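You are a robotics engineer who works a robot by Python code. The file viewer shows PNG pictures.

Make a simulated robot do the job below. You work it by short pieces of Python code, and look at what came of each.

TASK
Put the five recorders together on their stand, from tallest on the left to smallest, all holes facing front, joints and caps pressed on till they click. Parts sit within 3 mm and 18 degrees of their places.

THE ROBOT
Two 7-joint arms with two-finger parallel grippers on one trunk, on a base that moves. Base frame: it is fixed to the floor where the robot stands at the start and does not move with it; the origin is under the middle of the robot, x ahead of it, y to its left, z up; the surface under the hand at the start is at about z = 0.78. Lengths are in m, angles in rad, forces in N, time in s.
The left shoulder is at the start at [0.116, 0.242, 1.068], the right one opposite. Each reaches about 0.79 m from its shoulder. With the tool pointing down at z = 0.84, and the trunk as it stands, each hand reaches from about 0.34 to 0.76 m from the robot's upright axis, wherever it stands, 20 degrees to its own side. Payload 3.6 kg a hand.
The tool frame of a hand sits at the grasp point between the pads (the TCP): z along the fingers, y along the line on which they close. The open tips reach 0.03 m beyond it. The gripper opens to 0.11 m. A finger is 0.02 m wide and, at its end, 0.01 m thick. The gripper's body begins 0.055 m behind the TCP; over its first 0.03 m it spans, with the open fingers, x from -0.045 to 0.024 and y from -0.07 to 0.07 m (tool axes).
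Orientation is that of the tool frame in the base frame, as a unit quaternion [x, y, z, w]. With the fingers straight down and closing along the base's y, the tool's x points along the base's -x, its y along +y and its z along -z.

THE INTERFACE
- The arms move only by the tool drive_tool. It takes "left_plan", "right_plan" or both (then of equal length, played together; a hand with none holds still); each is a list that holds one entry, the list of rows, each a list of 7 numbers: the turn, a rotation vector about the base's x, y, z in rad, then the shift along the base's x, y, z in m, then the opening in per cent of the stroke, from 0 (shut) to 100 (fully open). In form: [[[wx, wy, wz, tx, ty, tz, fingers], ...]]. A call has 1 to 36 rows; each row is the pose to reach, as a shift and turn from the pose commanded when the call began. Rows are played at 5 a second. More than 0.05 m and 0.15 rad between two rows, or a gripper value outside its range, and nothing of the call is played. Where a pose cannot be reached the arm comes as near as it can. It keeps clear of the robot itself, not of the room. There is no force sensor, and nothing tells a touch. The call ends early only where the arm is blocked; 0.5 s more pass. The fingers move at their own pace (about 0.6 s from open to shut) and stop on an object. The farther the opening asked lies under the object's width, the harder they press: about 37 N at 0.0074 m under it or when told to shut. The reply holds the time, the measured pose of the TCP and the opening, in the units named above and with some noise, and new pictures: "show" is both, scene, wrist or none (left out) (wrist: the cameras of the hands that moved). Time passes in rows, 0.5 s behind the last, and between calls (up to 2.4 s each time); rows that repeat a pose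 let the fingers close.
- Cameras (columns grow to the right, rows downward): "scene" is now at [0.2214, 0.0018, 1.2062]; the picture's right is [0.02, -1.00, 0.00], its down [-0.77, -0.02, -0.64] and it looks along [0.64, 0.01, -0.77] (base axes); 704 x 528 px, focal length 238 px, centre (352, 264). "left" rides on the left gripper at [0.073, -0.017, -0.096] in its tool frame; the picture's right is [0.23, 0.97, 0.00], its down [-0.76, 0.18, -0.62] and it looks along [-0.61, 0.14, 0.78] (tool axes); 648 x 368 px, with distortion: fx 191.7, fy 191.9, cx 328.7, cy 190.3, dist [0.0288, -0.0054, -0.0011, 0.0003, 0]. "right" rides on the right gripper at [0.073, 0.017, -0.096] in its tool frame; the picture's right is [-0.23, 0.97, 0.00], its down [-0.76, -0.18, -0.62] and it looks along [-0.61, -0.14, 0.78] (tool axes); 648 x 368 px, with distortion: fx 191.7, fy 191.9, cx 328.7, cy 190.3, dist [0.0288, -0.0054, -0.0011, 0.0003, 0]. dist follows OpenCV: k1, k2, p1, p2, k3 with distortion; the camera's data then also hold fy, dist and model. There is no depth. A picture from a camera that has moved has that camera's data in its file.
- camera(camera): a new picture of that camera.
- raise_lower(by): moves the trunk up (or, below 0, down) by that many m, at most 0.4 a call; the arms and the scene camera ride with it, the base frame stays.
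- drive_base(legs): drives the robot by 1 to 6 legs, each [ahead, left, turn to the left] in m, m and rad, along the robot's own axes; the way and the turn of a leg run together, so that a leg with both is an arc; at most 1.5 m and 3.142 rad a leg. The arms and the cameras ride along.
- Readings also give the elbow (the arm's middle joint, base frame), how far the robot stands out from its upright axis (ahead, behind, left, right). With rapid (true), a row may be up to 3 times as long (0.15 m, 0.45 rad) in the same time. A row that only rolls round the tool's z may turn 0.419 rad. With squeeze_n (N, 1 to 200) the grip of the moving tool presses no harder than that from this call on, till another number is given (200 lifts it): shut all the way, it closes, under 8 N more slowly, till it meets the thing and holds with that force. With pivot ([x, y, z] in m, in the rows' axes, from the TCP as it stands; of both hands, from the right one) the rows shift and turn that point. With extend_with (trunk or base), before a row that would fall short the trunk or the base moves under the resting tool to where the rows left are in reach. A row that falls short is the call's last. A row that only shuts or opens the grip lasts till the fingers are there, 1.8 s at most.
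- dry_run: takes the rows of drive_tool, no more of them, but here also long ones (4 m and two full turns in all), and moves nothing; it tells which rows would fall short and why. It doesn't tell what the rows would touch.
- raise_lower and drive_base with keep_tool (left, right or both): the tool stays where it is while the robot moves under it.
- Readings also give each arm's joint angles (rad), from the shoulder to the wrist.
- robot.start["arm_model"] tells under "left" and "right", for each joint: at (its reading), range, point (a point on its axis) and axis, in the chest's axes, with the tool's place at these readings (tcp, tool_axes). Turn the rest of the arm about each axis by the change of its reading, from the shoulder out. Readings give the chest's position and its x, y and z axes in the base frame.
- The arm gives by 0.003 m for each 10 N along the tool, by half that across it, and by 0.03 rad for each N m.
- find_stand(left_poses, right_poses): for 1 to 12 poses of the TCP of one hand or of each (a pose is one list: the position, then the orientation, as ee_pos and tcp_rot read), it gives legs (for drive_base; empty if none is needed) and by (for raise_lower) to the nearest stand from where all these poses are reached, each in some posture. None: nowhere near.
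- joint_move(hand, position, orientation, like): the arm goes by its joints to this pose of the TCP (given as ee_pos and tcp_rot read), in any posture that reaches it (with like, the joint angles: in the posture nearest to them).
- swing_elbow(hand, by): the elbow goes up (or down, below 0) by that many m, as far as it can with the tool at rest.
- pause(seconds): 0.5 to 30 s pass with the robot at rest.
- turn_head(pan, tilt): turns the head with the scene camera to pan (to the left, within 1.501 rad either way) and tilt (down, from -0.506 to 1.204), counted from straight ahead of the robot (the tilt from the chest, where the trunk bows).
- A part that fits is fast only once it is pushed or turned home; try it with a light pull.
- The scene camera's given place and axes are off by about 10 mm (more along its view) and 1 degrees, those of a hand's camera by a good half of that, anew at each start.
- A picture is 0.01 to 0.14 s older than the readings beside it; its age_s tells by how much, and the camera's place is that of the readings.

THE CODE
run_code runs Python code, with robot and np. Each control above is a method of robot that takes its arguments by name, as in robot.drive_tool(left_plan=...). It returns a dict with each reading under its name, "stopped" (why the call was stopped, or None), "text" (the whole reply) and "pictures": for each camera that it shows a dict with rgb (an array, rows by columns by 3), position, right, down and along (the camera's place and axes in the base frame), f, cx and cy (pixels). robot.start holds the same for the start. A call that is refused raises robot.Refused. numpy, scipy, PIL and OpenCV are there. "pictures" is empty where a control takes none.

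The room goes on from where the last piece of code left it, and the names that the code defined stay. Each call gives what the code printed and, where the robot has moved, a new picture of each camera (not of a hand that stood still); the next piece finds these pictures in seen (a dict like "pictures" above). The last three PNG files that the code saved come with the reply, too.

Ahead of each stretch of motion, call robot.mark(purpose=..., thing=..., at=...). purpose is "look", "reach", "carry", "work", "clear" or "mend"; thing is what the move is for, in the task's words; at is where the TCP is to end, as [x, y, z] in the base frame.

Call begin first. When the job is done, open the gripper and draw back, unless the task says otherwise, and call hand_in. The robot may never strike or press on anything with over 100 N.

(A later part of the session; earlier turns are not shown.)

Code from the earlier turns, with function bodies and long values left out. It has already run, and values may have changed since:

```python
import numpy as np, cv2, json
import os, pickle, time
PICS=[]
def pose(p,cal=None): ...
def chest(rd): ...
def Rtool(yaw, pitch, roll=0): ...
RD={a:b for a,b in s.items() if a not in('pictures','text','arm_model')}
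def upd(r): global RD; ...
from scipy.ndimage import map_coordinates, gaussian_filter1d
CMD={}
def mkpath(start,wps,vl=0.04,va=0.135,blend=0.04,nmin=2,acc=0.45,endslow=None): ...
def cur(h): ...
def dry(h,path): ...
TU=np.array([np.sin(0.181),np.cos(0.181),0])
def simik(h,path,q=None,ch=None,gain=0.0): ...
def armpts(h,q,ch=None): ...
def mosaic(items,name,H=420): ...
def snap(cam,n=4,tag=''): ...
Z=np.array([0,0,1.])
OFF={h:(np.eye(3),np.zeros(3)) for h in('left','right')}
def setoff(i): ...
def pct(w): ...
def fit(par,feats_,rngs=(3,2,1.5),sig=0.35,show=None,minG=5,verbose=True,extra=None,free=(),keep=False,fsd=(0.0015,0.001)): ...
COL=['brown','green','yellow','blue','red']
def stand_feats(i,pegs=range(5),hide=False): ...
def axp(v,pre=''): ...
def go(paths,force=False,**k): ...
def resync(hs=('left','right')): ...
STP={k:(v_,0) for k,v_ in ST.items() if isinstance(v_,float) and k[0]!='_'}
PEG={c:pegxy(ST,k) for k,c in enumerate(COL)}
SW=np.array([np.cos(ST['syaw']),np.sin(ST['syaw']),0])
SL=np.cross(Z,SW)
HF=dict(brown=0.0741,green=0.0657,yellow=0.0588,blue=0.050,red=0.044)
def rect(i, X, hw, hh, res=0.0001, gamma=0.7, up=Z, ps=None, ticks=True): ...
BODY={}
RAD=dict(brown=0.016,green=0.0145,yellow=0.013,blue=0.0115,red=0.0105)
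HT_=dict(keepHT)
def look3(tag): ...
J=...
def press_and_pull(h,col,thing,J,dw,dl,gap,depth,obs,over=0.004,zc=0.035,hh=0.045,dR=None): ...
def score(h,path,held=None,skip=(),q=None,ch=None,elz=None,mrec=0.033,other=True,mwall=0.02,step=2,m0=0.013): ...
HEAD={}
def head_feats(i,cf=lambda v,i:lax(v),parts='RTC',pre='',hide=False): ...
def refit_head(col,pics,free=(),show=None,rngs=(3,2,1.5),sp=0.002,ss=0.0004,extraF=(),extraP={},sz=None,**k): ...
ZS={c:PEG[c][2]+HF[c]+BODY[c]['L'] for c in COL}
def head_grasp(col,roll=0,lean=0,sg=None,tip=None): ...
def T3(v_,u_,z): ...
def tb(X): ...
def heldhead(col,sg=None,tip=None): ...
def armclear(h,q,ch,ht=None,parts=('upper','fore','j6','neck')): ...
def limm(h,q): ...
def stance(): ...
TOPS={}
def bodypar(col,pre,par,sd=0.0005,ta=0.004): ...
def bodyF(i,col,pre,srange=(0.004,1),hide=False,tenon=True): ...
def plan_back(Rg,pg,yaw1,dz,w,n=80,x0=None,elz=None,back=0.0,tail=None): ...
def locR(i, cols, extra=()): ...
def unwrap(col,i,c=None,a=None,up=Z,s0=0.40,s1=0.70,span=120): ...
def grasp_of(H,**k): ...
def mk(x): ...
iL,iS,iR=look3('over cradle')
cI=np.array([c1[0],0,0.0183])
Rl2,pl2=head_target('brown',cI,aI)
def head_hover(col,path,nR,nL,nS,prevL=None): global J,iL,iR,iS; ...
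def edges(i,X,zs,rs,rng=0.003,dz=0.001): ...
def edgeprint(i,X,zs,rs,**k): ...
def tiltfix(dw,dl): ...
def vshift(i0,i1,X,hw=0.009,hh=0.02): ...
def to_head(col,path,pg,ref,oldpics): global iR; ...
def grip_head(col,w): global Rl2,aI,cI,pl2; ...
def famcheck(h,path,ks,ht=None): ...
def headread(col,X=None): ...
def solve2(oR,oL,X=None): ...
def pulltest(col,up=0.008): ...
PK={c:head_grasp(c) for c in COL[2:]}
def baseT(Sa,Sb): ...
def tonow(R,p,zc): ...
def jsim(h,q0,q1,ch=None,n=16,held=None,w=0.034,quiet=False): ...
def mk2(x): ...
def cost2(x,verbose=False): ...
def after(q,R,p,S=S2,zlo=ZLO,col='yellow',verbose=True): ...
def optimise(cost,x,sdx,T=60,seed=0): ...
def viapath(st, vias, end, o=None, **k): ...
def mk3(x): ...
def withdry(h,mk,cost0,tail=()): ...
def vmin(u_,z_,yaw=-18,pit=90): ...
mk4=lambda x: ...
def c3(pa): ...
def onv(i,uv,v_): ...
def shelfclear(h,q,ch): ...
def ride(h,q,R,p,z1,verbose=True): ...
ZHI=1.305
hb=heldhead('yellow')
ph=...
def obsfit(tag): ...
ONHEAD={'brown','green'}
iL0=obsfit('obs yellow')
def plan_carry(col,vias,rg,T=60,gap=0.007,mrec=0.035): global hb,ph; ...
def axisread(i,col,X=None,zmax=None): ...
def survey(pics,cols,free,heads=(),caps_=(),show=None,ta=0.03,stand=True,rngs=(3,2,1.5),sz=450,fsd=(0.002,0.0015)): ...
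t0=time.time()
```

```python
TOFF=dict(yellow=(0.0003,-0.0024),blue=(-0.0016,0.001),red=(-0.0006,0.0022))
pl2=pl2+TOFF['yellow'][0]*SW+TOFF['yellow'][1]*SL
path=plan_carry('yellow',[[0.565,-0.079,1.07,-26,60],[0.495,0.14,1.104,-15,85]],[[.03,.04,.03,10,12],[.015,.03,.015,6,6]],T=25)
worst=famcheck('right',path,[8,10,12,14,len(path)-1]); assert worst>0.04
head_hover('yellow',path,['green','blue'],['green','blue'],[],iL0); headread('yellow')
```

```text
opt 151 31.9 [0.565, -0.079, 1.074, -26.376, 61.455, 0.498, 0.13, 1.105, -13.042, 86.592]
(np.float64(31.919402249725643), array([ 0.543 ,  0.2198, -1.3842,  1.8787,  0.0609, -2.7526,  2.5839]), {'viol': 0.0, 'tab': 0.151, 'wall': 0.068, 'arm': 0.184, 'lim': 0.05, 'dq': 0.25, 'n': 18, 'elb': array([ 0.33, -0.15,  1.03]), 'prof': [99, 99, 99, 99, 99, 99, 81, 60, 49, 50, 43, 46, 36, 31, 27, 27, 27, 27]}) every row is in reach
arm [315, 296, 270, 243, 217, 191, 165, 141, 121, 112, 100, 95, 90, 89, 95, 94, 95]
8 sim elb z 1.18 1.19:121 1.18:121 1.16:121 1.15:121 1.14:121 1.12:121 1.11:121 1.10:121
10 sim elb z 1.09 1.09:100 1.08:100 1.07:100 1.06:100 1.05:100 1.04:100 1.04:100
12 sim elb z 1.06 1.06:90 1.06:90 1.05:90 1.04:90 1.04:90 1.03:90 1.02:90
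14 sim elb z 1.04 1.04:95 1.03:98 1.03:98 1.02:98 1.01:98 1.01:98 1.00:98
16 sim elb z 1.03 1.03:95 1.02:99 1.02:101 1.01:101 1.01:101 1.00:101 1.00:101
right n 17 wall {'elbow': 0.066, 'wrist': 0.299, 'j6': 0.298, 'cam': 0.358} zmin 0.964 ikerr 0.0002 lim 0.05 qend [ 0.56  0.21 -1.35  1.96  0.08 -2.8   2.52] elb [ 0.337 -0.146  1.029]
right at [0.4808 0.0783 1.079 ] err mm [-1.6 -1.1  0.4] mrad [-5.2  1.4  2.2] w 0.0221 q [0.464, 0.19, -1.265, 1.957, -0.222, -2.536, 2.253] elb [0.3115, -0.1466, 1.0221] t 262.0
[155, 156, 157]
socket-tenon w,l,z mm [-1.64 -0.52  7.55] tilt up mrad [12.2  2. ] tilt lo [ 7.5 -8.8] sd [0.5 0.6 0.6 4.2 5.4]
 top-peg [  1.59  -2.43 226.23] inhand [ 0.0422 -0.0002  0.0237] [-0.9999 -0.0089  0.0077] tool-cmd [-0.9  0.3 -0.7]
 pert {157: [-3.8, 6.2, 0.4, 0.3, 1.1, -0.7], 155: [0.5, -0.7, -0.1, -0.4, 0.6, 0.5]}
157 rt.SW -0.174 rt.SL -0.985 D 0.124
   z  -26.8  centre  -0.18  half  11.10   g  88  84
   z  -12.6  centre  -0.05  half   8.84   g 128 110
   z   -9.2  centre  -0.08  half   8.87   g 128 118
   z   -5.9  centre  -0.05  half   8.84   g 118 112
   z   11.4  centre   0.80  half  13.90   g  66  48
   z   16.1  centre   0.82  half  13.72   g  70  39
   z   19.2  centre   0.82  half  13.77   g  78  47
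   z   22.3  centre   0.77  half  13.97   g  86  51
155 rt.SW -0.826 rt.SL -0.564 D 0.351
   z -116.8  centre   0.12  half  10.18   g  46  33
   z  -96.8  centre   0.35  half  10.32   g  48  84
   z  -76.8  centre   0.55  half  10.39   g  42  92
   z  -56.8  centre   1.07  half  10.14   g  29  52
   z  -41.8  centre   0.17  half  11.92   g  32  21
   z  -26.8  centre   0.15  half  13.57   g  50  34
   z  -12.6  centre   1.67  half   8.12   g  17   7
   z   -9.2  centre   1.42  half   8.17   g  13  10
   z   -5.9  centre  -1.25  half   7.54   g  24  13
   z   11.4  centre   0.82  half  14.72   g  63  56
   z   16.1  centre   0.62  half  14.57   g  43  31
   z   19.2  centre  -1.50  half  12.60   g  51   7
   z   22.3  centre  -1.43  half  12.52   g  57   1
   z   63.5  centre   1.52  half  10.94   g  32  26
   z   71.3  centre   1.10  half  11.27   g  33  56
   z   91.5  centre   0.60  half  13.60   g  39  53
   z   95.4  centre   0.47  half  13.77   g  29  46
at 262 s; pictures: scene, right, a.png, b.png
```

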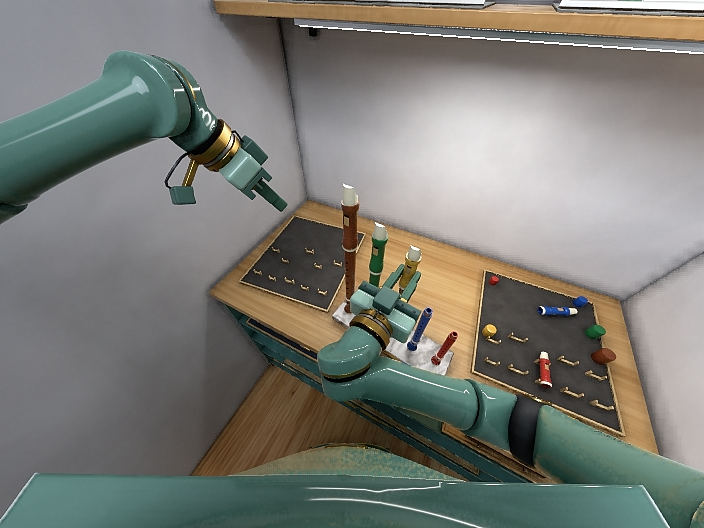

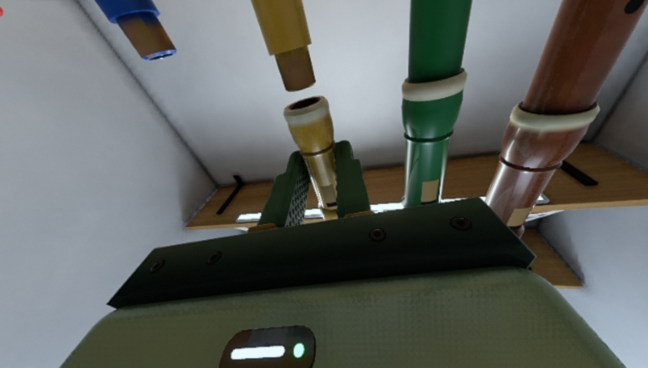

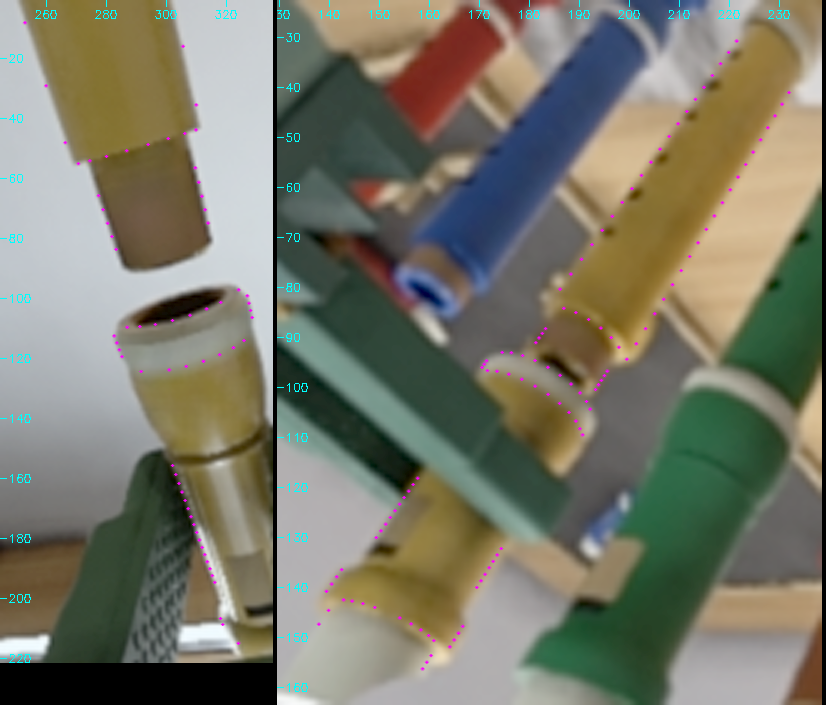

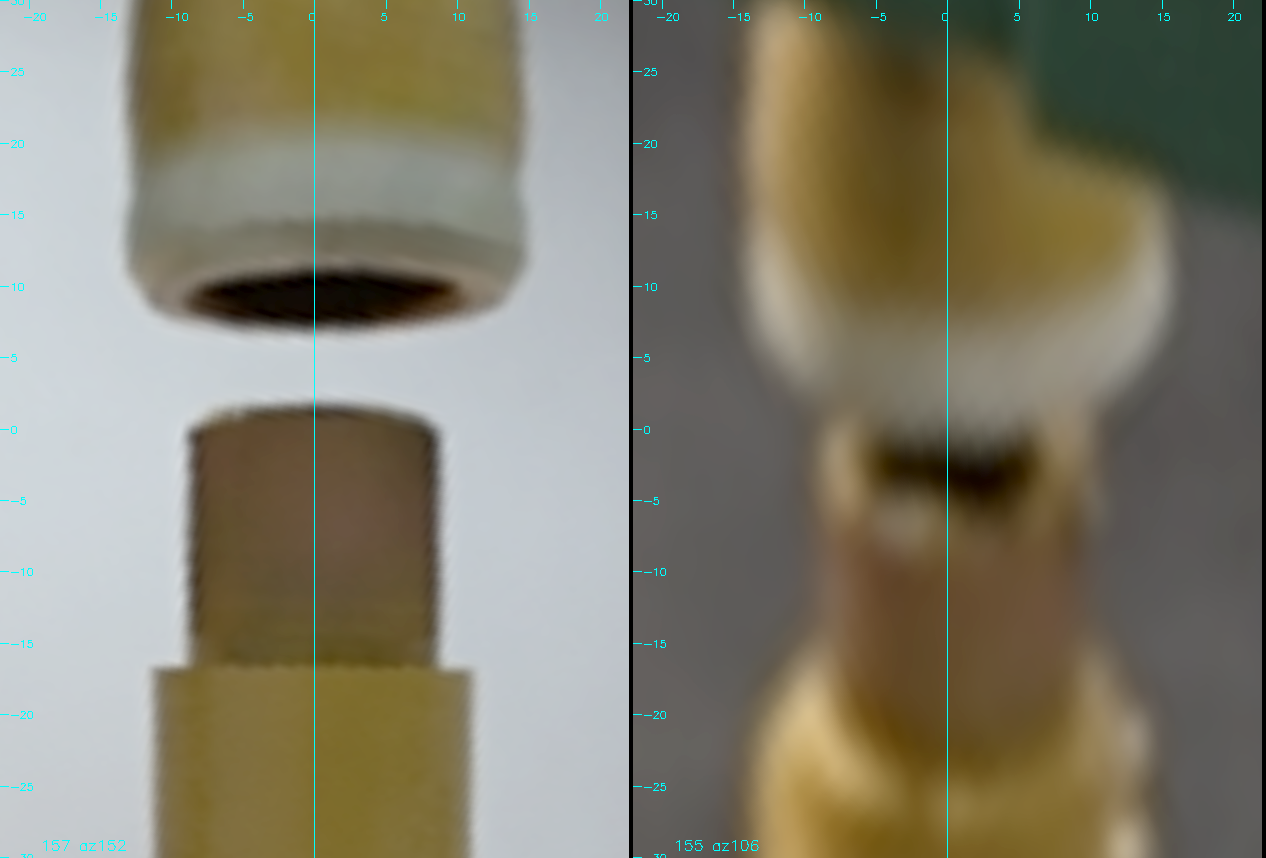

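```python
J['al']=Z.copy(); J['d']=np.array([0,0,0.009])
j1,k1=press_and_pull('right','yellow','yellow head joint',J,0.0001,-0.0009,0.009,0.0169,'left',hh=0.04,dR=tiltfix(0.007,-0.005))
```

```text
off right [-0.9  0.3 -0.7] [-9.   7.6  2.6]
right n 11 wall {'elbow': 0.316, 'wrist': 0.608, 'j6': 0.566, 'cam': 0.616} zmin 0.938 ikerr 0.0000 lim 0.33 qend [ 0.44  0.2  -1.28  1.87 -0.25 -2.49  2.33] elb [ 0.305 -0.149  1.016]
right at [0.4803 0.0801 1.0531] err mm [-2.1 -0.4  4.6] mrad [ -2.7 -10.5   0.2] w 0.0221 q [0.436, 0.194, -1.283, 1.873, -0.272, -2.489, 2.313] elb [0.3067, -0.1491, 1.016] t 264.6
at 265 s; pictures: scene, right, b.png
```

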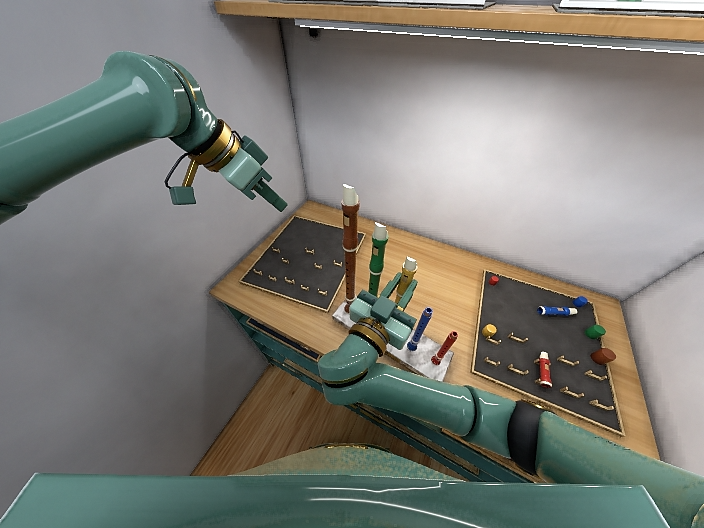

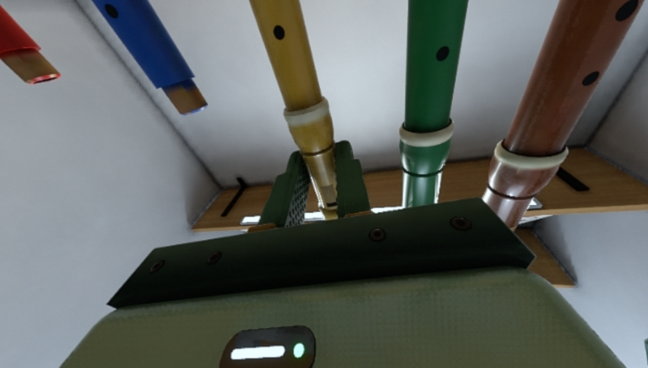

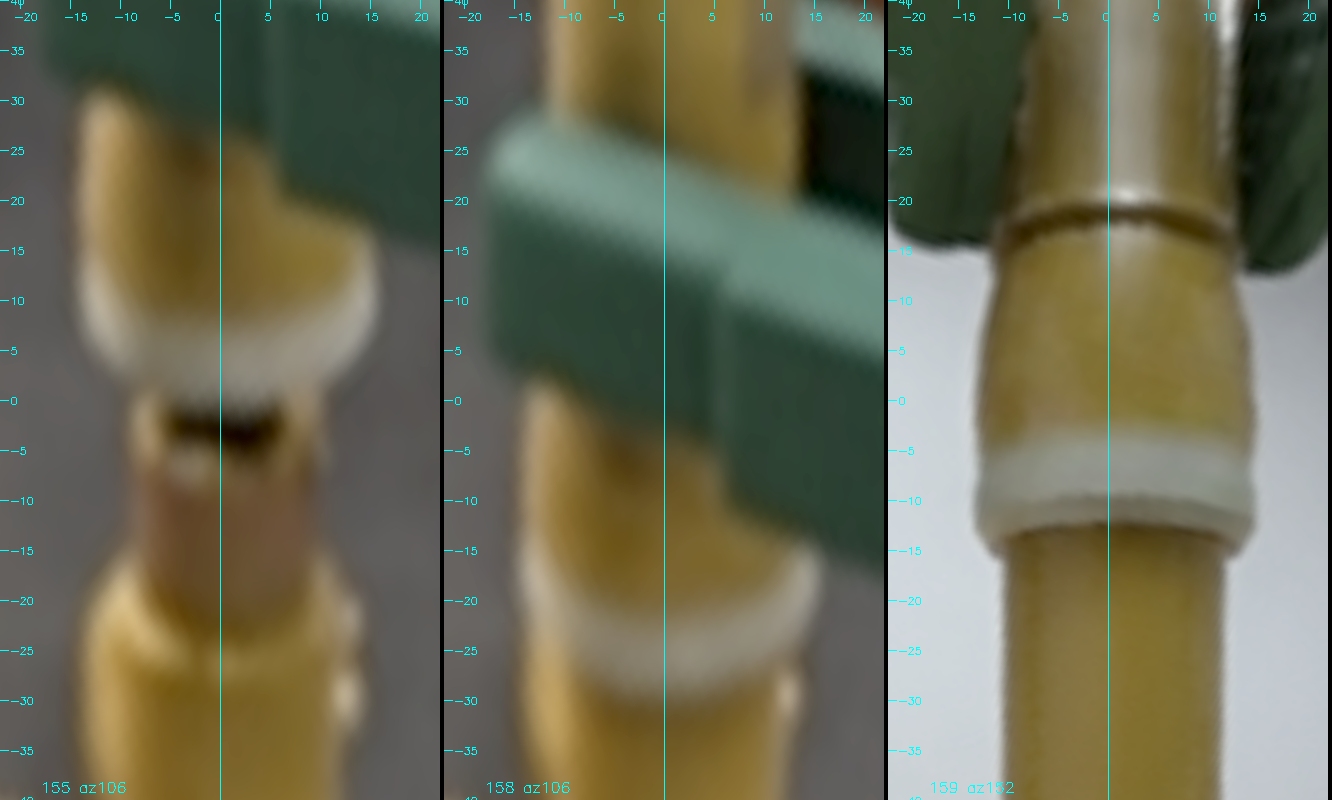

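```python
pulltest('yellow',0.0075)
```

```text
right at [0.4798 0.0806 1.0566] err mm [-2.6  0.1  0.5] mrad [-0.1 -2.   1.5] w 0.0221 q [0.435, 0.192, -1.276, 1.892, -0.265, -2.491, 2.293] elb [0.3021, -0.1449, 1.0136] t 265.3
body rise (np.float64(2.8), 0.96) head rise (np.float64(3.2), 0.99)
at 265 s; pictures: scene, right, b.png
```

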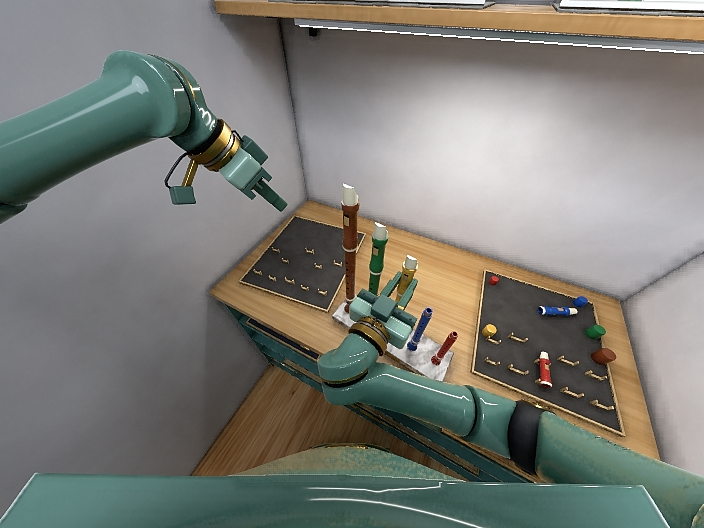

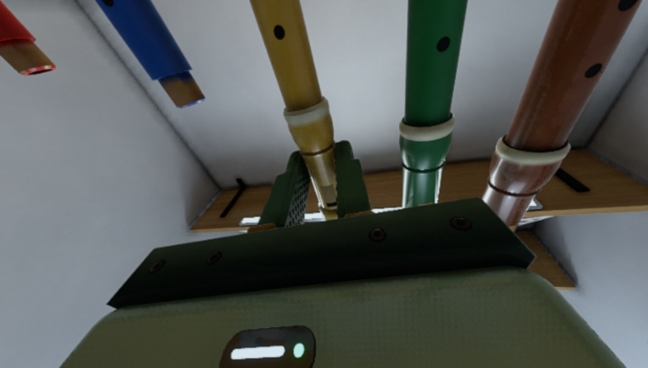

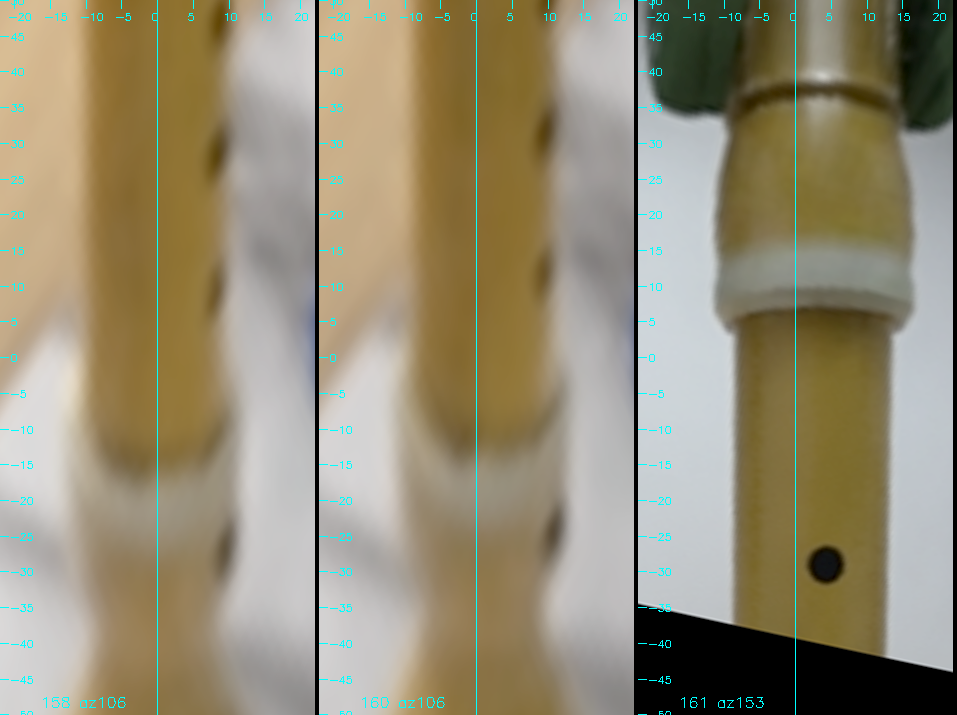

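```python
def setdown2(h,thing,down,w,back=0.034,up=0.004,shift=np.zeros(3),away=None):
    R0,p0=CMD[h]; pa=p0-Z*down+shift; e=pa+(-R0[:,2] if away is None else away)*back+Z*up
    robot.mark(purpose='clear',thing=thing,at=[float(a) for a in e])
    path=[(R0,p0-Z*down*0.6+shift,0),(R0,pa,0),(R0,pa,0),(R0,pa,pct(w))]+mkpath((R0,pa,pct(w)),[(R0,e,pct(w))],acc=0.6,endslow=5)
    return go({h:path})
setdown2('right','yellow head joint',0.004,0.038,0.032,0.006,SL*0.0006+SW*0.0005)
HT_['yellow']=ZS['yellow']-PEG['yellow'][2]+HEAD['yellow']['L']; RAD['yellow']=0.014; ONHEAD.add('yellow')
ids=look3('yellow head on'); st=cur('right'); print(tb(st[1]))
PK['blue']=head_grasp('blue'); print(tb(PK['blue'][1]))
def plan_sweep(vias,rg,Re,e,w,T=60,mrec=0.032,tail=(),uout=-0.27):
    st=cur('right'); x0=np.array(vias,float).ravel(); rg=np.array(rg,float).ravel()
    mk=lambda x: viapath(st,np.clip(x,x0-rg,x0+rg).reshape(-1,5),[(Re,e,pct(w))],pct(w))
    def cost(pa):
        c,q,info=score('right',pa+list(tail),mrec=mrec,m0=0.016,mwall=0.035)
        return c+(1000*max(0,0.05-info['tab'])+200*max(0,(info['elb']@TU)-uout) if info else 0)
    x=optimise(withdry('right',mk,cost,tail),x0,rg*0.6,T); path=mk(x); print(score('right',path+list(tail),mrec=mrec,m0=0.016),dry('right',path+list(tail))); return path
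Re,e=Rtool(-55,3),T3(0.70,-0.22,1.045)
path=plan_sweep([[0.425,0.11,1.055,-18,90],[0.44,0.0,1.025,-18,88],[0.54,-0.15,1.01,-25,55]],[[.012,.02,.015,5,4],[.02,.03,.025,8,8],[.05,.05,.04,15,20]],Re,e,0.032)
q=simik('right',path)[-1][0]; q2,chL=ride('right',q,Re,e,1.125); Rg,pg=PK['blue']; qe=simik('right',mkpath((Re,e-Z*0.175,0),[(Rg,pg+Z*0.045,0),(Rg,pg,0)]),q2,chL)[-1]; print(np.round(qe[0],2),tb(qe[1]),qe[2])
```

```text
right n 6 wall {'elbow': 0.317, 'wrist': 0.609, 'j6': 0.568, 'cam': 0.617} zmin 0.941 ikerr 0.0002 lim 0.32 qend [ 0.39  0.14 -1.3   1.89 -0.3  -2.55  2.3 ] elb [ 0.285 -0.136  1.008]
right at [0.4518 0.0912 1.0593] err mm [-0.8  0.5  1.5] mrad [-2.2  0.5  1.3] w 0.0381 q [0.382, 0.138, -1.297, 1.897, -0.319, -2.532, 2.285] elb [0.2834, -0.1374, 1.0075] t 267.2
[162, 163, 164]
[0.429 0.171 1.058]
[ 0.777 -0.252  0.823]
opt 309 30.6 [0.41, 0.155, 1.051, -20.396, 93.968, 0.427, -0.021, 1.013, -34.472, 97.971, 0.537, -0.135, 0.974, -29.392, 63.535]
(np.float64(30.60857861746405), array([ 0.719 ,  1.1029, -0.437 ,  1.3528,  1.8374, -2.1367,  1.9549]), {'viol': 0.003, 'tab': 0.109, 'wall': 0.044, 'arm': 0.236, 'lim': 0.21, 'dq': 0.22, 'n': 20, 'elb': array([ 0.36, -0.38,  1.2 ]), 'prof': [17, 40, 36, 44, 40, 44, 32, 37, 59, 86, 88, 99, 99, 99, 99, 99, 99, 99, 99, 99]}) every row is in reach
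ride [ 0.58  1.29 -0.31  1.56  1.92 -2.    1.97] ([0.43, -0.334, 1.043], np.float64(0.0)) shelf 0.254
[ 0.97  0.98 -0.39  0.91  1.63 -2.02  1.92] [ 0.488 -0.258  1.007] 0.00010554610769696785
at 267 s; pictures: scene, right
```

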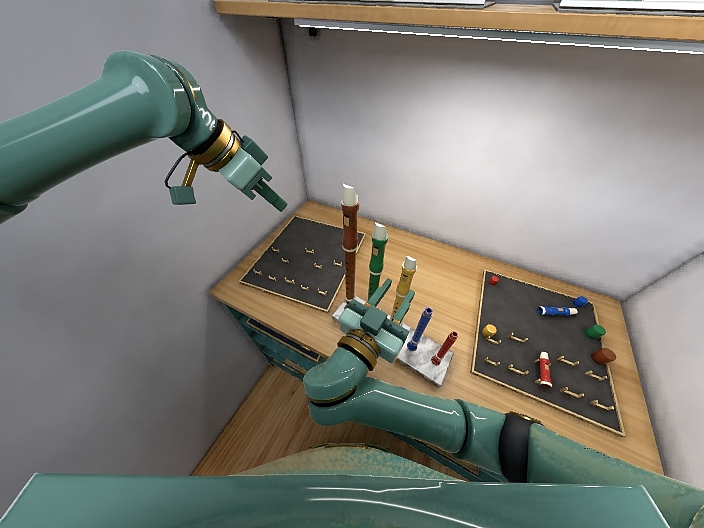

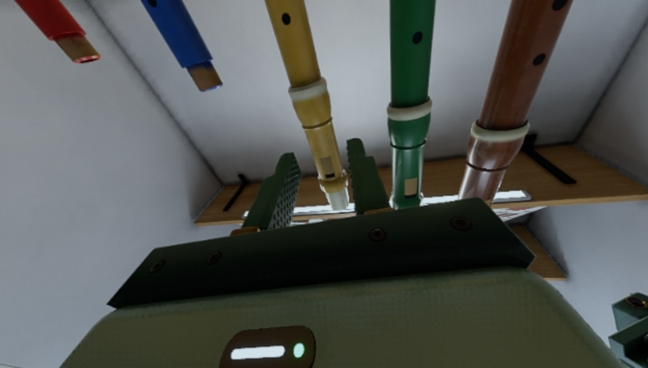

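```python
robot.mark(purpose='reach',thing='blue head joint',at=[float(a) for a in pg])
go({'right':path}); print(tb(np.array(RD['right_elbow'])))
q2,chL=ride('right',np.array(RD['right_joint angles']),Re,e,1.13); el=tb(armpts('right',q2,chL)['elbow']); assert el[1]<-0.25 and el[2]>0.97
r=upd(robot.raise_lower(by=-0.17)); resync(); print(stance(),tb(CMD['right'][1]),r['stopped'],RD['right_joint angles'],tb(np.array(RD['right_elbow'])),tb(np.array(RD['left_elbow'])))
pa=mkpath(cur('right'),[(Rg,pg+Z*0.045,pct(0.032))],endslow=0.35); c,q,info=score('right',pa+[(Rg,pg,pct(0.032))]); print(np.round(q,2),info,dry('right',pa+[(Rg,pg,0)]))
go({'right':pa})
def look_head(col):
    global iR
    iR=snap('right',4,'pre %s head'%col); H=HEAD[col]; H0=dict(H)
    refit_head(col,[iR],rngs=(6,4,2.5,1.5),sp=0.0015,ss=0.0001,sz=0.0007,show=('a.png',500,[iR])); print('moved by',np.round([(H[k]-H0[k])*1000 for k in('x','y','z','yaw')],1)); setoff(iR); mosaic([unwrap(col,iR)],'b.png')
look_head('blue'); iS_low=snap('scene',6,'low trunk'); iL_low=snap('left',6,'low trunk')
```

```text
right n 20 wall {'elbow': 0.039, 'wrist': 0.205, 'j6': 0.242, 'cam': 0.278} zmin 0.896 ikerr 0.0001 lim 0.21 qend [ 0.72  1.1  -0.44  1.35  1.84 -2.14  1.95] elb [ 0.36  -0.383  1.198]
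right at [ 0.6473 -0.3433  1.0469] err mm [-1.7 -0.9  1.9] mrad [-0.7 -2.2  2.7] w 0.0319 q [0.623, 0.946, -0.131, 1.358, 1.768, -2.391, 2.014] elb [0.3641, -0.3555, 1.1576] t 272.1
[ 0.422 -0.284  1.158]
ride [ 0.5   1.06  0.    1.56  1.88 -2.35  2.08] ([0.429, -0.308, 0.991], np.float64(0.0)) shelf 0.249
(np.float64(0.058), np.float64(0.0839), np.float64(25.9), 1.1339) [ 0.698 -0.221  0.877] None [0.738, 1.375, -0.569, 1.571, 1.941, -1.864, 1.929] [ 0.432 -0.342  1.077] [0.134 0.637 1.116]
[ 1.01  1.02 -0.58  0.89  1.7  -1.9   1.89] {'viol': 0.0, 'tab': 0.092, 'wall': 0.085, 'arm': 0.359, 'lim': 0.82, 'dq': 0.17, 'n': 7, 'elb': array([ 0.43, -0.35,  1.03]), 'prof': [99, 99, 99, 99, 99, 99, 99]} every row is in reach
right n 6 wall {'elbow': 0.07, 'wrist': 0.167, 'j6': 0.223, 'cam': 0.259} zmin 0.937 ikerr 0.0002 lim 0.82 qend [ 1.07  1.07 -0.58  0.96  1.79 -2.04  1.99] elb [ 0.432 -0.356  1.043]
right at [ 0.72   -0.3866  0.8669] err mm [ 0.6  1.4 -0.7] mrad [0.1 0.2 3.7] w 0.0319 q [1.079, 1.07, -0.595, 0.962, 1.794, -2.037, 1.986] elb [0.4334, -0.355, 1.0454] t 276.4
x=0.7077(0.1) y=-0.3521(0.2) z=0.8007(0.6) yaw=-1.3281(3.1) pit=0.0146(7.7) rr=0.0119(0.1) rt=0.0107(0.1) rc=0.0119(0.1) rb=0.0103(0.1) Lc=0.0796(0.3) Lr=0.0075(0.1)
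 res {165: (79, 0.25)}
moved by [-2.5 -0.8  0.8 -3.3]
off right [ 0.6  1.4 -0.7] [0.1 0.2 3.7]
at 276 s; pictures: scene, right, left, a.png, b.png
```

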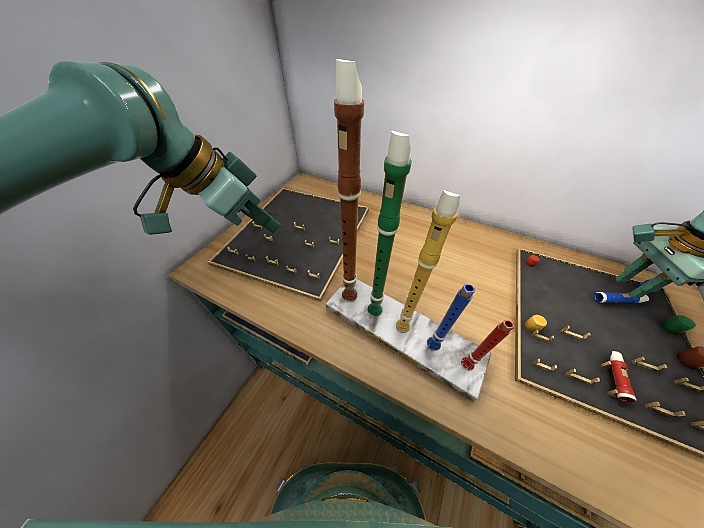

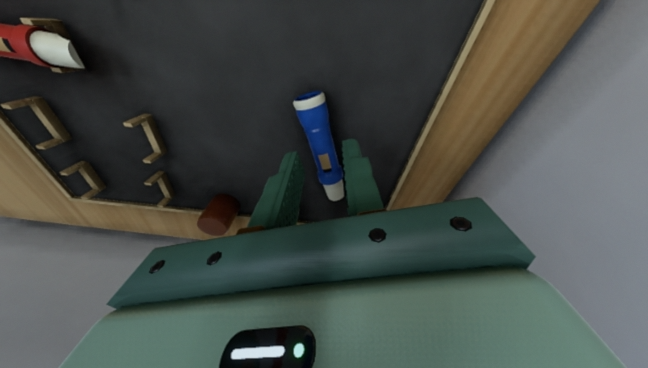

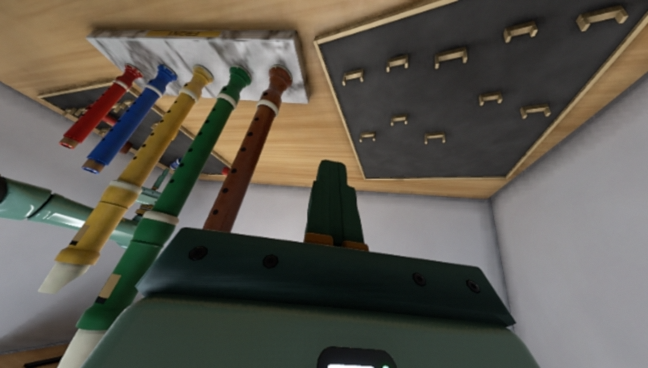

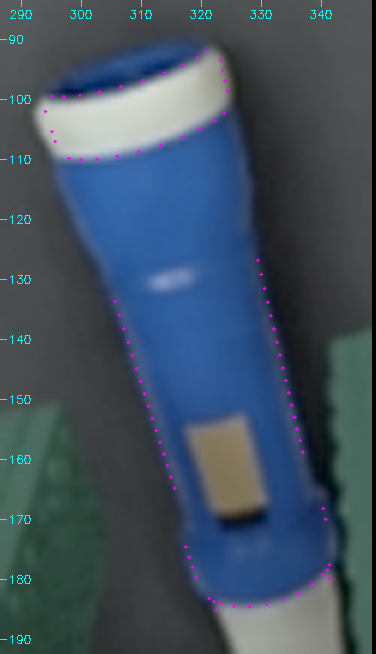

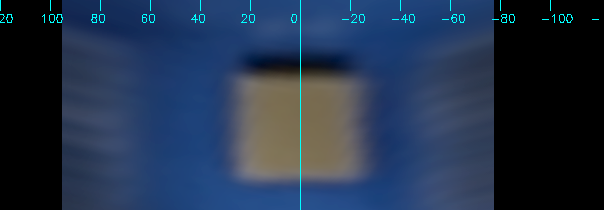

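```python
HEAD['blue']['z']=0.8005
grip_head('blue',0.032); pl2=pl2+TOFF['blue'][0]*SW+TOFF['blue'][1]*SL; print(cI)
st=cur('right'); hb=heldhead('blue'); e1,yaw,pit=T3(0.68,-0.19,0.872),-45,8; R1=Rtool(yaw,pit)
pa=mkpath(st,[(st[0],st[1]+Z*0.045,0),(R1,e1,0)],blend=0.025); c,q,info=score('right',pa,held=hb); print(np.round(q,2),info); q2,chH=ride('right',q,R1,e1,ZHI)
```

```text
right n 7 wall {'elbow': 0.136, 'wrist': 0.163, 'j6': 0.224, 'cam': 0.256} zmin 0.894 ikerr 0.0002 lim 0.84 qend [ 1.01  1.04 -0.59  0.9   1.72 -1.9   1.89] elb [ 0.43  -0.35   1.029]
right at [ 0.7177 -0.3918  0.8219] err mm [ 1.5 -1.5 -1.8] mrad [ 5.7 -5.9  1.4] w 0.0201 q [1.004, 1.037, -0.585, 0.897, 1.721, -1.888, 1.881] elb [0.4303, -0.3485, 1.0257] t 278.4
rr=0.0120(0.1) rt=0.0107(0.1) x=0.0387(0.3) y=-0.0001(0.3) z=0.0206(1.1) ay=-0.0099(4.1) az=-0.0064(12.4)
 res {168: (26, 0.24)}
[0.0387 0.     0.0221]
[ 0.66  1.4  -0.55  1.76  1.83 -1.79  1.9 ] {'viol': 0.0, 'tab': 0.123, 'wall': 0.067, 'arm': 0.359, 'lim': 0.75, 'dq': 0.2, 'n': 8, 'elb': array([ 0.36, -0.42,  1.08]), 'prof': [99, 99, 99, 99, 99, 99, 99, 99]}
ride [ 0.75  1.13 -0.65  1.46  1.76 -1.99  1.87] ([0.408, -0.319, 1.211], np.float64(0.0002)) shelf 0.113
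at 278 s; pictures: scene, right, b.png
```

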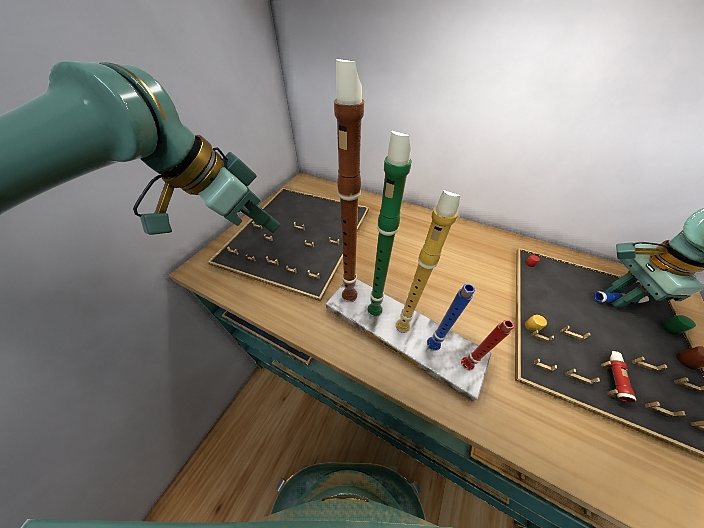

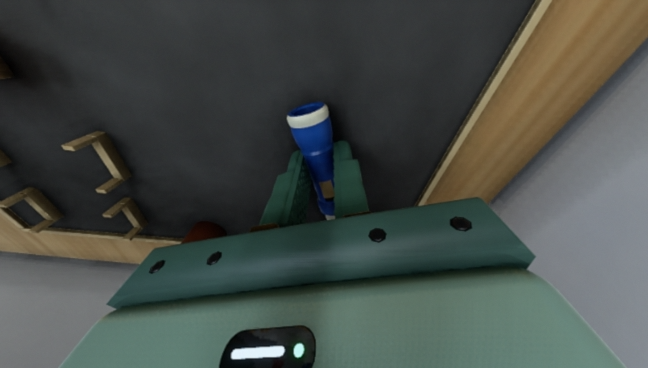

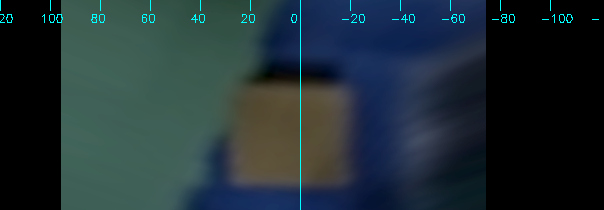

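```python
robot.mark(purpose='carry',thing='blue head joint',at=[float(a) for a in pl2])
go({'right':pa}); assert RD['right_width']>0.015
r=upd(robot.raise_lower(by=ZHI-stance()[3])); resync(); print(stance(),tb(CMD['left'][1]),tb(CMD['right'][1]),RD['right_width'],RD['right_joint angles'],r['stopped']); assert RD['right_width']>0.015
iL0=obsfit('obs blue'); print(tb(pl2))
path=plan_carry('blue',[[0.56,-0.11,1.02,-28,58],[0.485,0.05,1.065,-17,86]],[[.05,.05,.04,15,20],[.025,.035,.02,8,8]],T=45)
famcheck('right',path,range(6,len(path),2))
```

```text
right n 8 wall {'elbow': 0.062, 'wrist': 0.163, 'j6': 0.222, 'cam': 0.256} zmin 0.901 ikerr 0.0001 lim 0.75 qend [ 0.66  1.4  -0.55  1.76  1.83 -1.79  1.9 ] elb [ 0.356 -0.416  1.081]
right at [ 0.6364 -0.3081  0.8696] err mm [ 1.7  1.2 -2.4] mrad [8.8 0.5 1.5] w 0.0201 q [0.677, 1.4, -0.572, 1.756, 1.829, -1.778, 1.894] elb [0.3572, -0.4125, 1.0803] t 280.4
(np.float64(0.0581), np.float64(0.0839), np.float64(25.9), 1.3047) [0.444 0.431 1.19 ] [ 0.682 -0.189  1.041] 0.0201 [0.817, 1.236, -0.757, 1.562, 1.799, -1.88, 1.874] None
brown top-peg w,l 2.4 1.3 dz 0.2 tilt [8.5 2.7]
green top-peg w,l 1.0 -0.4 dz 0.2 tilt [ 4.6 -2.3]
yellow top-peg w,l 0.1 -2.1 dz 0.2 tilt [ -0.7 -11. ]
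blue top-peg w,l -1.2 0.0 dz -0.0 tilt [-8.7  2.2]
red top-peg w,l -0.1 0.9 dz 0.5 tilt [-0.1  8.5]
[0.451 0.101 1.02 ]
opt 330 21.1 [0.564, -0.084, 1.012, -23.992, 61.982, 0.476, 0.043, 1.042, -9.788, 84.804]
(np.float64(21.1063813540778), array([ 0.3884,  0.3901, -1.3756,  1.9653, -0.119 , -2.6277,  2.5839]), {'viol': 0.0, 'tab': 0.117, 'wall': 0.059, 'arm': 0.258, 'lim': 0.16, 'dq': 0.18, 'n': 17, 'elb': array([ 0.3 , -0.21,  1.02]), 'prof': [99, 99, 99, 99, 86, 67, 53, 41, 35, 38, 38, 43, 37, 27, 27, 27, 27]}) every row is in reach
arm [287, 266, 235, 203, 173, 144, 118, 94, 75, 69, 72, 83, 93, 100, 105, 102]
6 sim elb z 1.20 1.25:118 1.24:118 1.23:118 1.22:118 1.22:118 1.21:118 1.20:118 1.18:118 1.17:118 1.15:118 1.13:118 1.11:118 1.09:118
8 sim elb z 1.15 1.21:75 1.20:75 1.19:75 1.18:75 1.17:75 1.16:75 1.15:75 1.14:75 1.12:75 1.11:75 1.10:75 1.09:75 1.07:75
10 sim elb z 1.10 1.13:72 1.12:72 1.11:72 1.11:72 1.10:72 1.09:72 1.08:72 1.07:72 1.06:72 1.05:72 1.05:72
12 sim elb z 1.05 1.07:93 1.06:93 1.06:93 1.05:93 1.05:93 1.04:93 1.04:93 1.03:93 1.02:93 1.02:93
14 sim elb z 1.02 1.03:105 1.02:105 1.02:105 1.02:105 1.01:105 1.01:105 1.00:105 1.00:105
at 283 s; pictures: scene, right, left, a.png
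```

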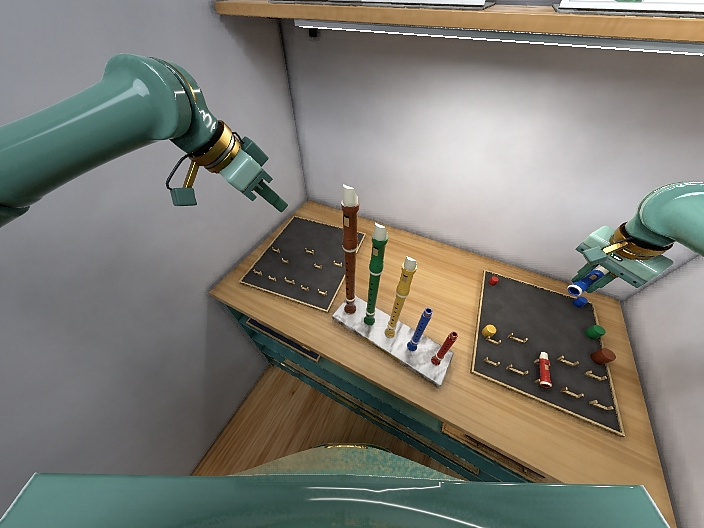

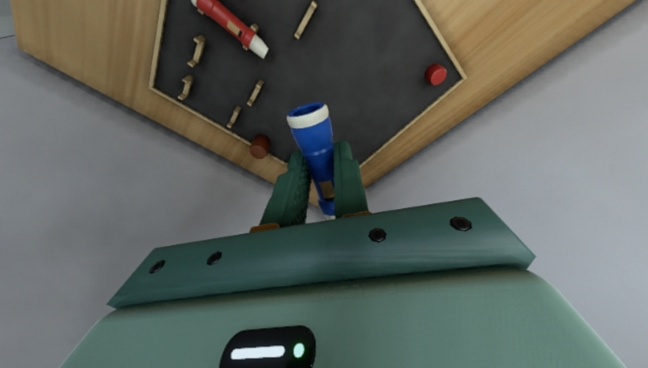

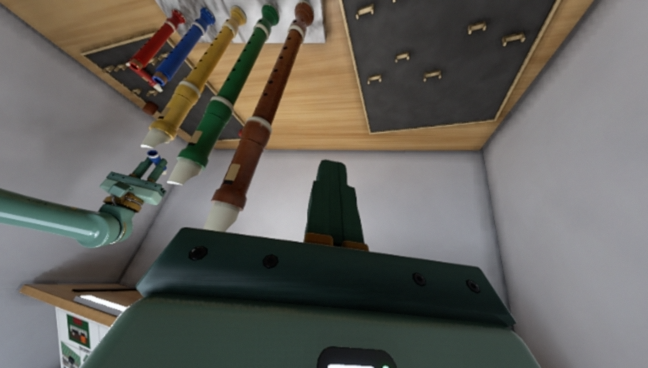

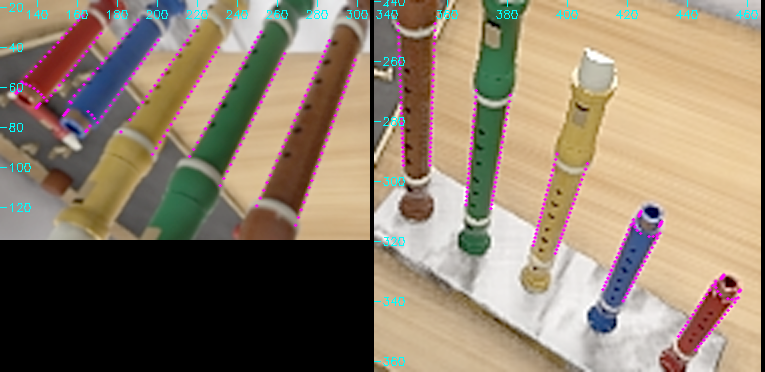

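```python
head_hover('blue',path,['yellow','red'],['yellow','red'],[],iL0); headread('blue')
```

```text
right n 16 wall {'elbow': 0.054, 'wrist': 0.249, 'j6': 0.278, 'cam': 0.305} zmin 0.932 ikerr 0.0001 lim 0.16 qend [ 0.41  0.39 -1.36  2.05 -0.1  -2.67  2.52] elb [ 0.305 -0.212  1.024]
right at [0.4597 0.0186 1.0421] err mm [-1.8  0.6 -0.3] mrad [ 1.7 -2.8  0.8] w 0.0201 q [0.319, 0.372, -1.276, 2.053, -0.311, -2.489, 2.347] elb [0.2837, -0.2109, 1.0107] t 286.7
[171, 172, 173]
socket-tenon w,l,z mm [-3.94 -0.57  2.93] tilt up mrad [ 8.4 -2.3] tilt lo [4.9 9.1] sd [0.5 0.6 0.6 4.2 4.4]
 top-peg [  0.58   1.13 195.03] inhand [0.0388 0.     0.0213] [-1.     -0.0008  0.0047] tool-cmd [-1.  -0.2 -3.8]
 pert {173: [0.8, 5.9, -1.4, 0.5, -0.6, -2.9], 171: [1.6, 0.2, -0.7, -0.7, 0.3, -0.7]}
173 rt.SW -0.178 rt.SL -0.984 D 0.124
   z  -24.2  centre   0.25  half   9.90   g 109 101
   z  -10.6  centre   0.02  half   7.92   g 122 123
   z   -7.8  centre   0.02  half   7.92   g 125 114
   z   -5.0  centre  -0.08  half   7.97   g 119 122
   z    6.4  centre   1.27  half  12.64   g  60  50
   z   10.5  centre   1.35  half  12.57   g  65  33
   z   13.2  centre   1.32  half  12.54   g  89  66
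   z   15.9  centre   1.37  half  12.69   g  90  64
171 rt.SW -0.872 rt.SL -0.489 D 0.406
   z -114.2  centre   1.07  half   8.92   g  54  60
   z  -94.2  centre   0.97  half   9.15   g  66  61
   z  -74.2  centre   1.05  half   8.89   g  31  31
   z  -54.2  centre   2.00  half   9.32   g  24  58
   z  -39.2  centre   1.25  half   8.56   g  21  17
   z  -24.2  centre   1.40  half   8.80   g  22  20
   z  -10.6  centre   0.87  half   8.42   g  23   8
   z   -7.8  centre   0.77  half   8.32   g  26   8
   z   -5.0  centre  -0.98  half   6.72   g  18  10
   z    6.4  centre   1.85  half  12.47   g  62  52
   z   10.5  centre   1.87  half  12.59   g  25  45
   z   13.2  centre  -0.45  half  10.27   g  29  12
   z   15.9  centre  -0.50  half  10.07   g  29  14
   z   52.2  centre   0.62  half   9.11   g  30  34
   z   59.0  centre   0.82  half   8.96   g  23  37
   z   76.8  centre   2.60  half  11.92   g  58  48
   z   80.2  centre   2.47  half  12.04   g  49  32
at 287 s; pictures: scene, right, a.png, b.png
```

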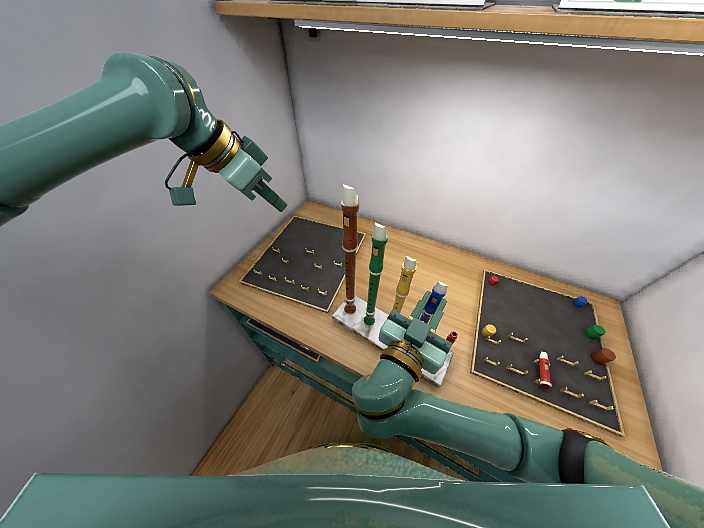

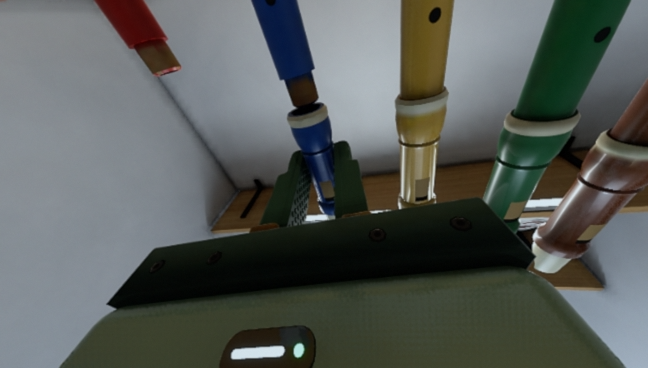

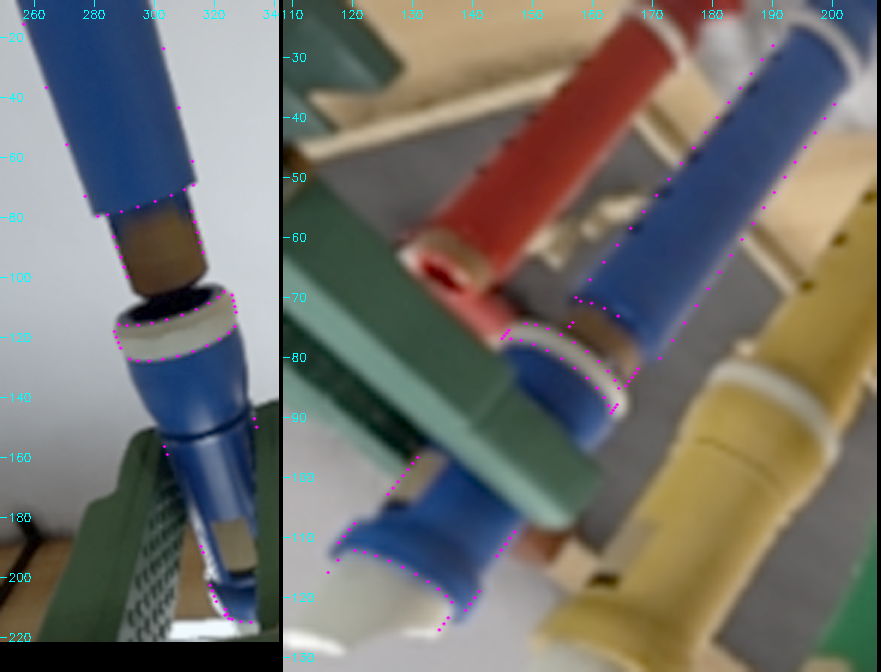

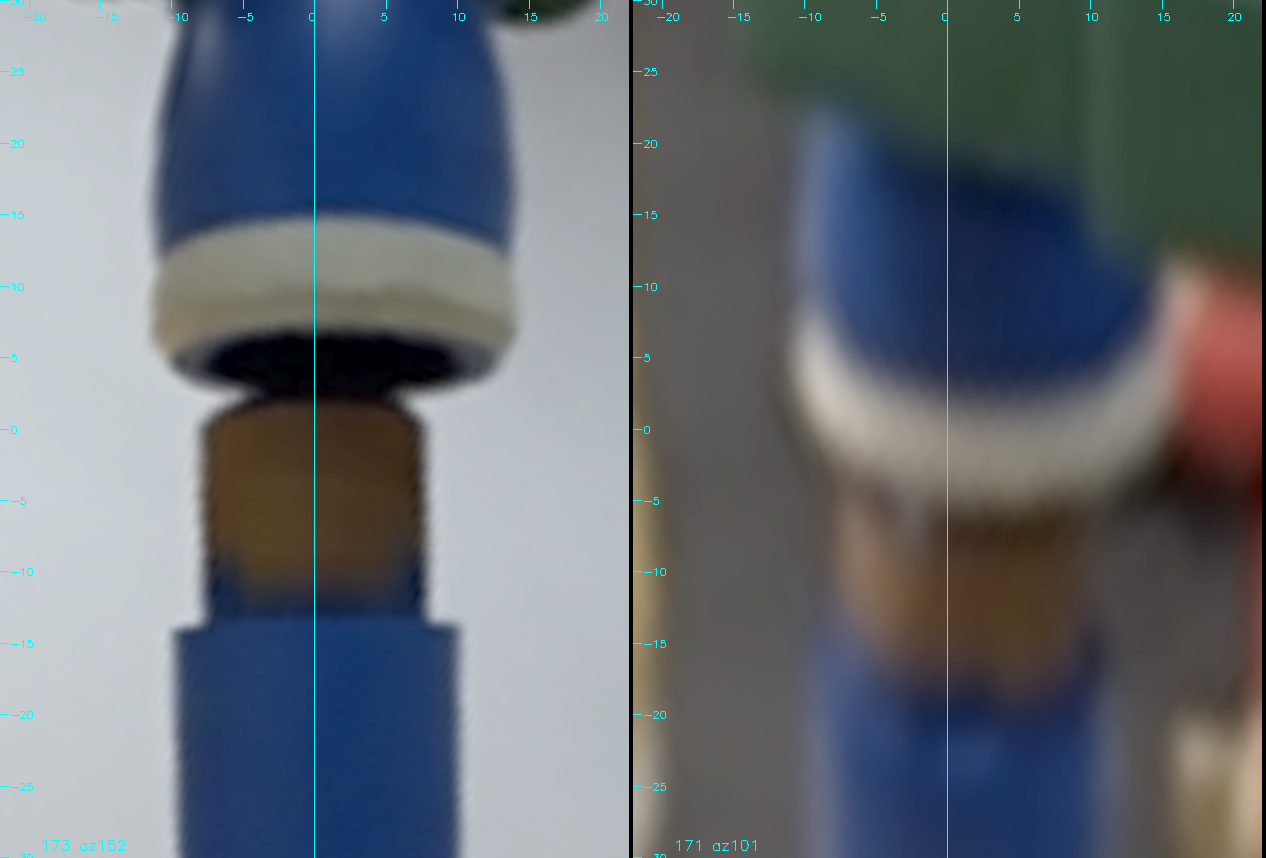

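```python
PICS[iL0]['fix']=pose(PICS[iL]); X=J['T']+Z*0.02
A_=rect(iL0,X,0.024,0.075,0.00016); B_=rect(iL,X,0.024,0.075,0.00016); D_=np.clip(np.abs(A_.astype(int)-B_).sum(2,keepdims=True)*2,0,255).astype(np.uint8).repeat(3,2)
mosaic([A_,B_,D_],'a.png')
# symmetry axis of the white ring's arc and of the collar
def symm(i,X,z0,z1,hw):
    im=rect(i,X+Z*(z0+z1)/2,0.02,(z1-z0)/2,0.0001,ticks=False).astype(float); g=np.abs(gaussian_filter1d(im,4,axis=0,order=1)).sum(2); n=int(hw/0.0001); sc=[]
    for c in range(150,251):
        a=g[:,c-n:c]; b=g[:,c+1:c+n+1][:,::-1]; a=a-a.mean(); b=b-b.mean(); sc.append((a*b).sum()/np.sqrt((a*a).sum()*(b*b).sum()))
    return round((150+np.argmax(sc)-200)*0.1,2),round(max(sc),2)
print('ring arc',symm(iL,J['T'],-0.006,0.009,0.0105),'collar top arc',symm(iL,J['T'],0.075,0.088,0.0095),'shoulder arc (before)',symm(iL0,J['T'],-0.024,-0.012,0.008),'tenon top (before)',symm(iL0,J['T'],-0.009,0.004,0.007))
```

```text
ring arc (np.float64(3.2), np.float64(0.92)) collar top arc (np.float64(3.3), np.float64(0.91)) shoulder arc (before) (np.float64(3.5), np.float64(0.78)) tenon top (before) (np.float64(2.2), np.float64(0.86))
at 287 s; pictures: a.png
```

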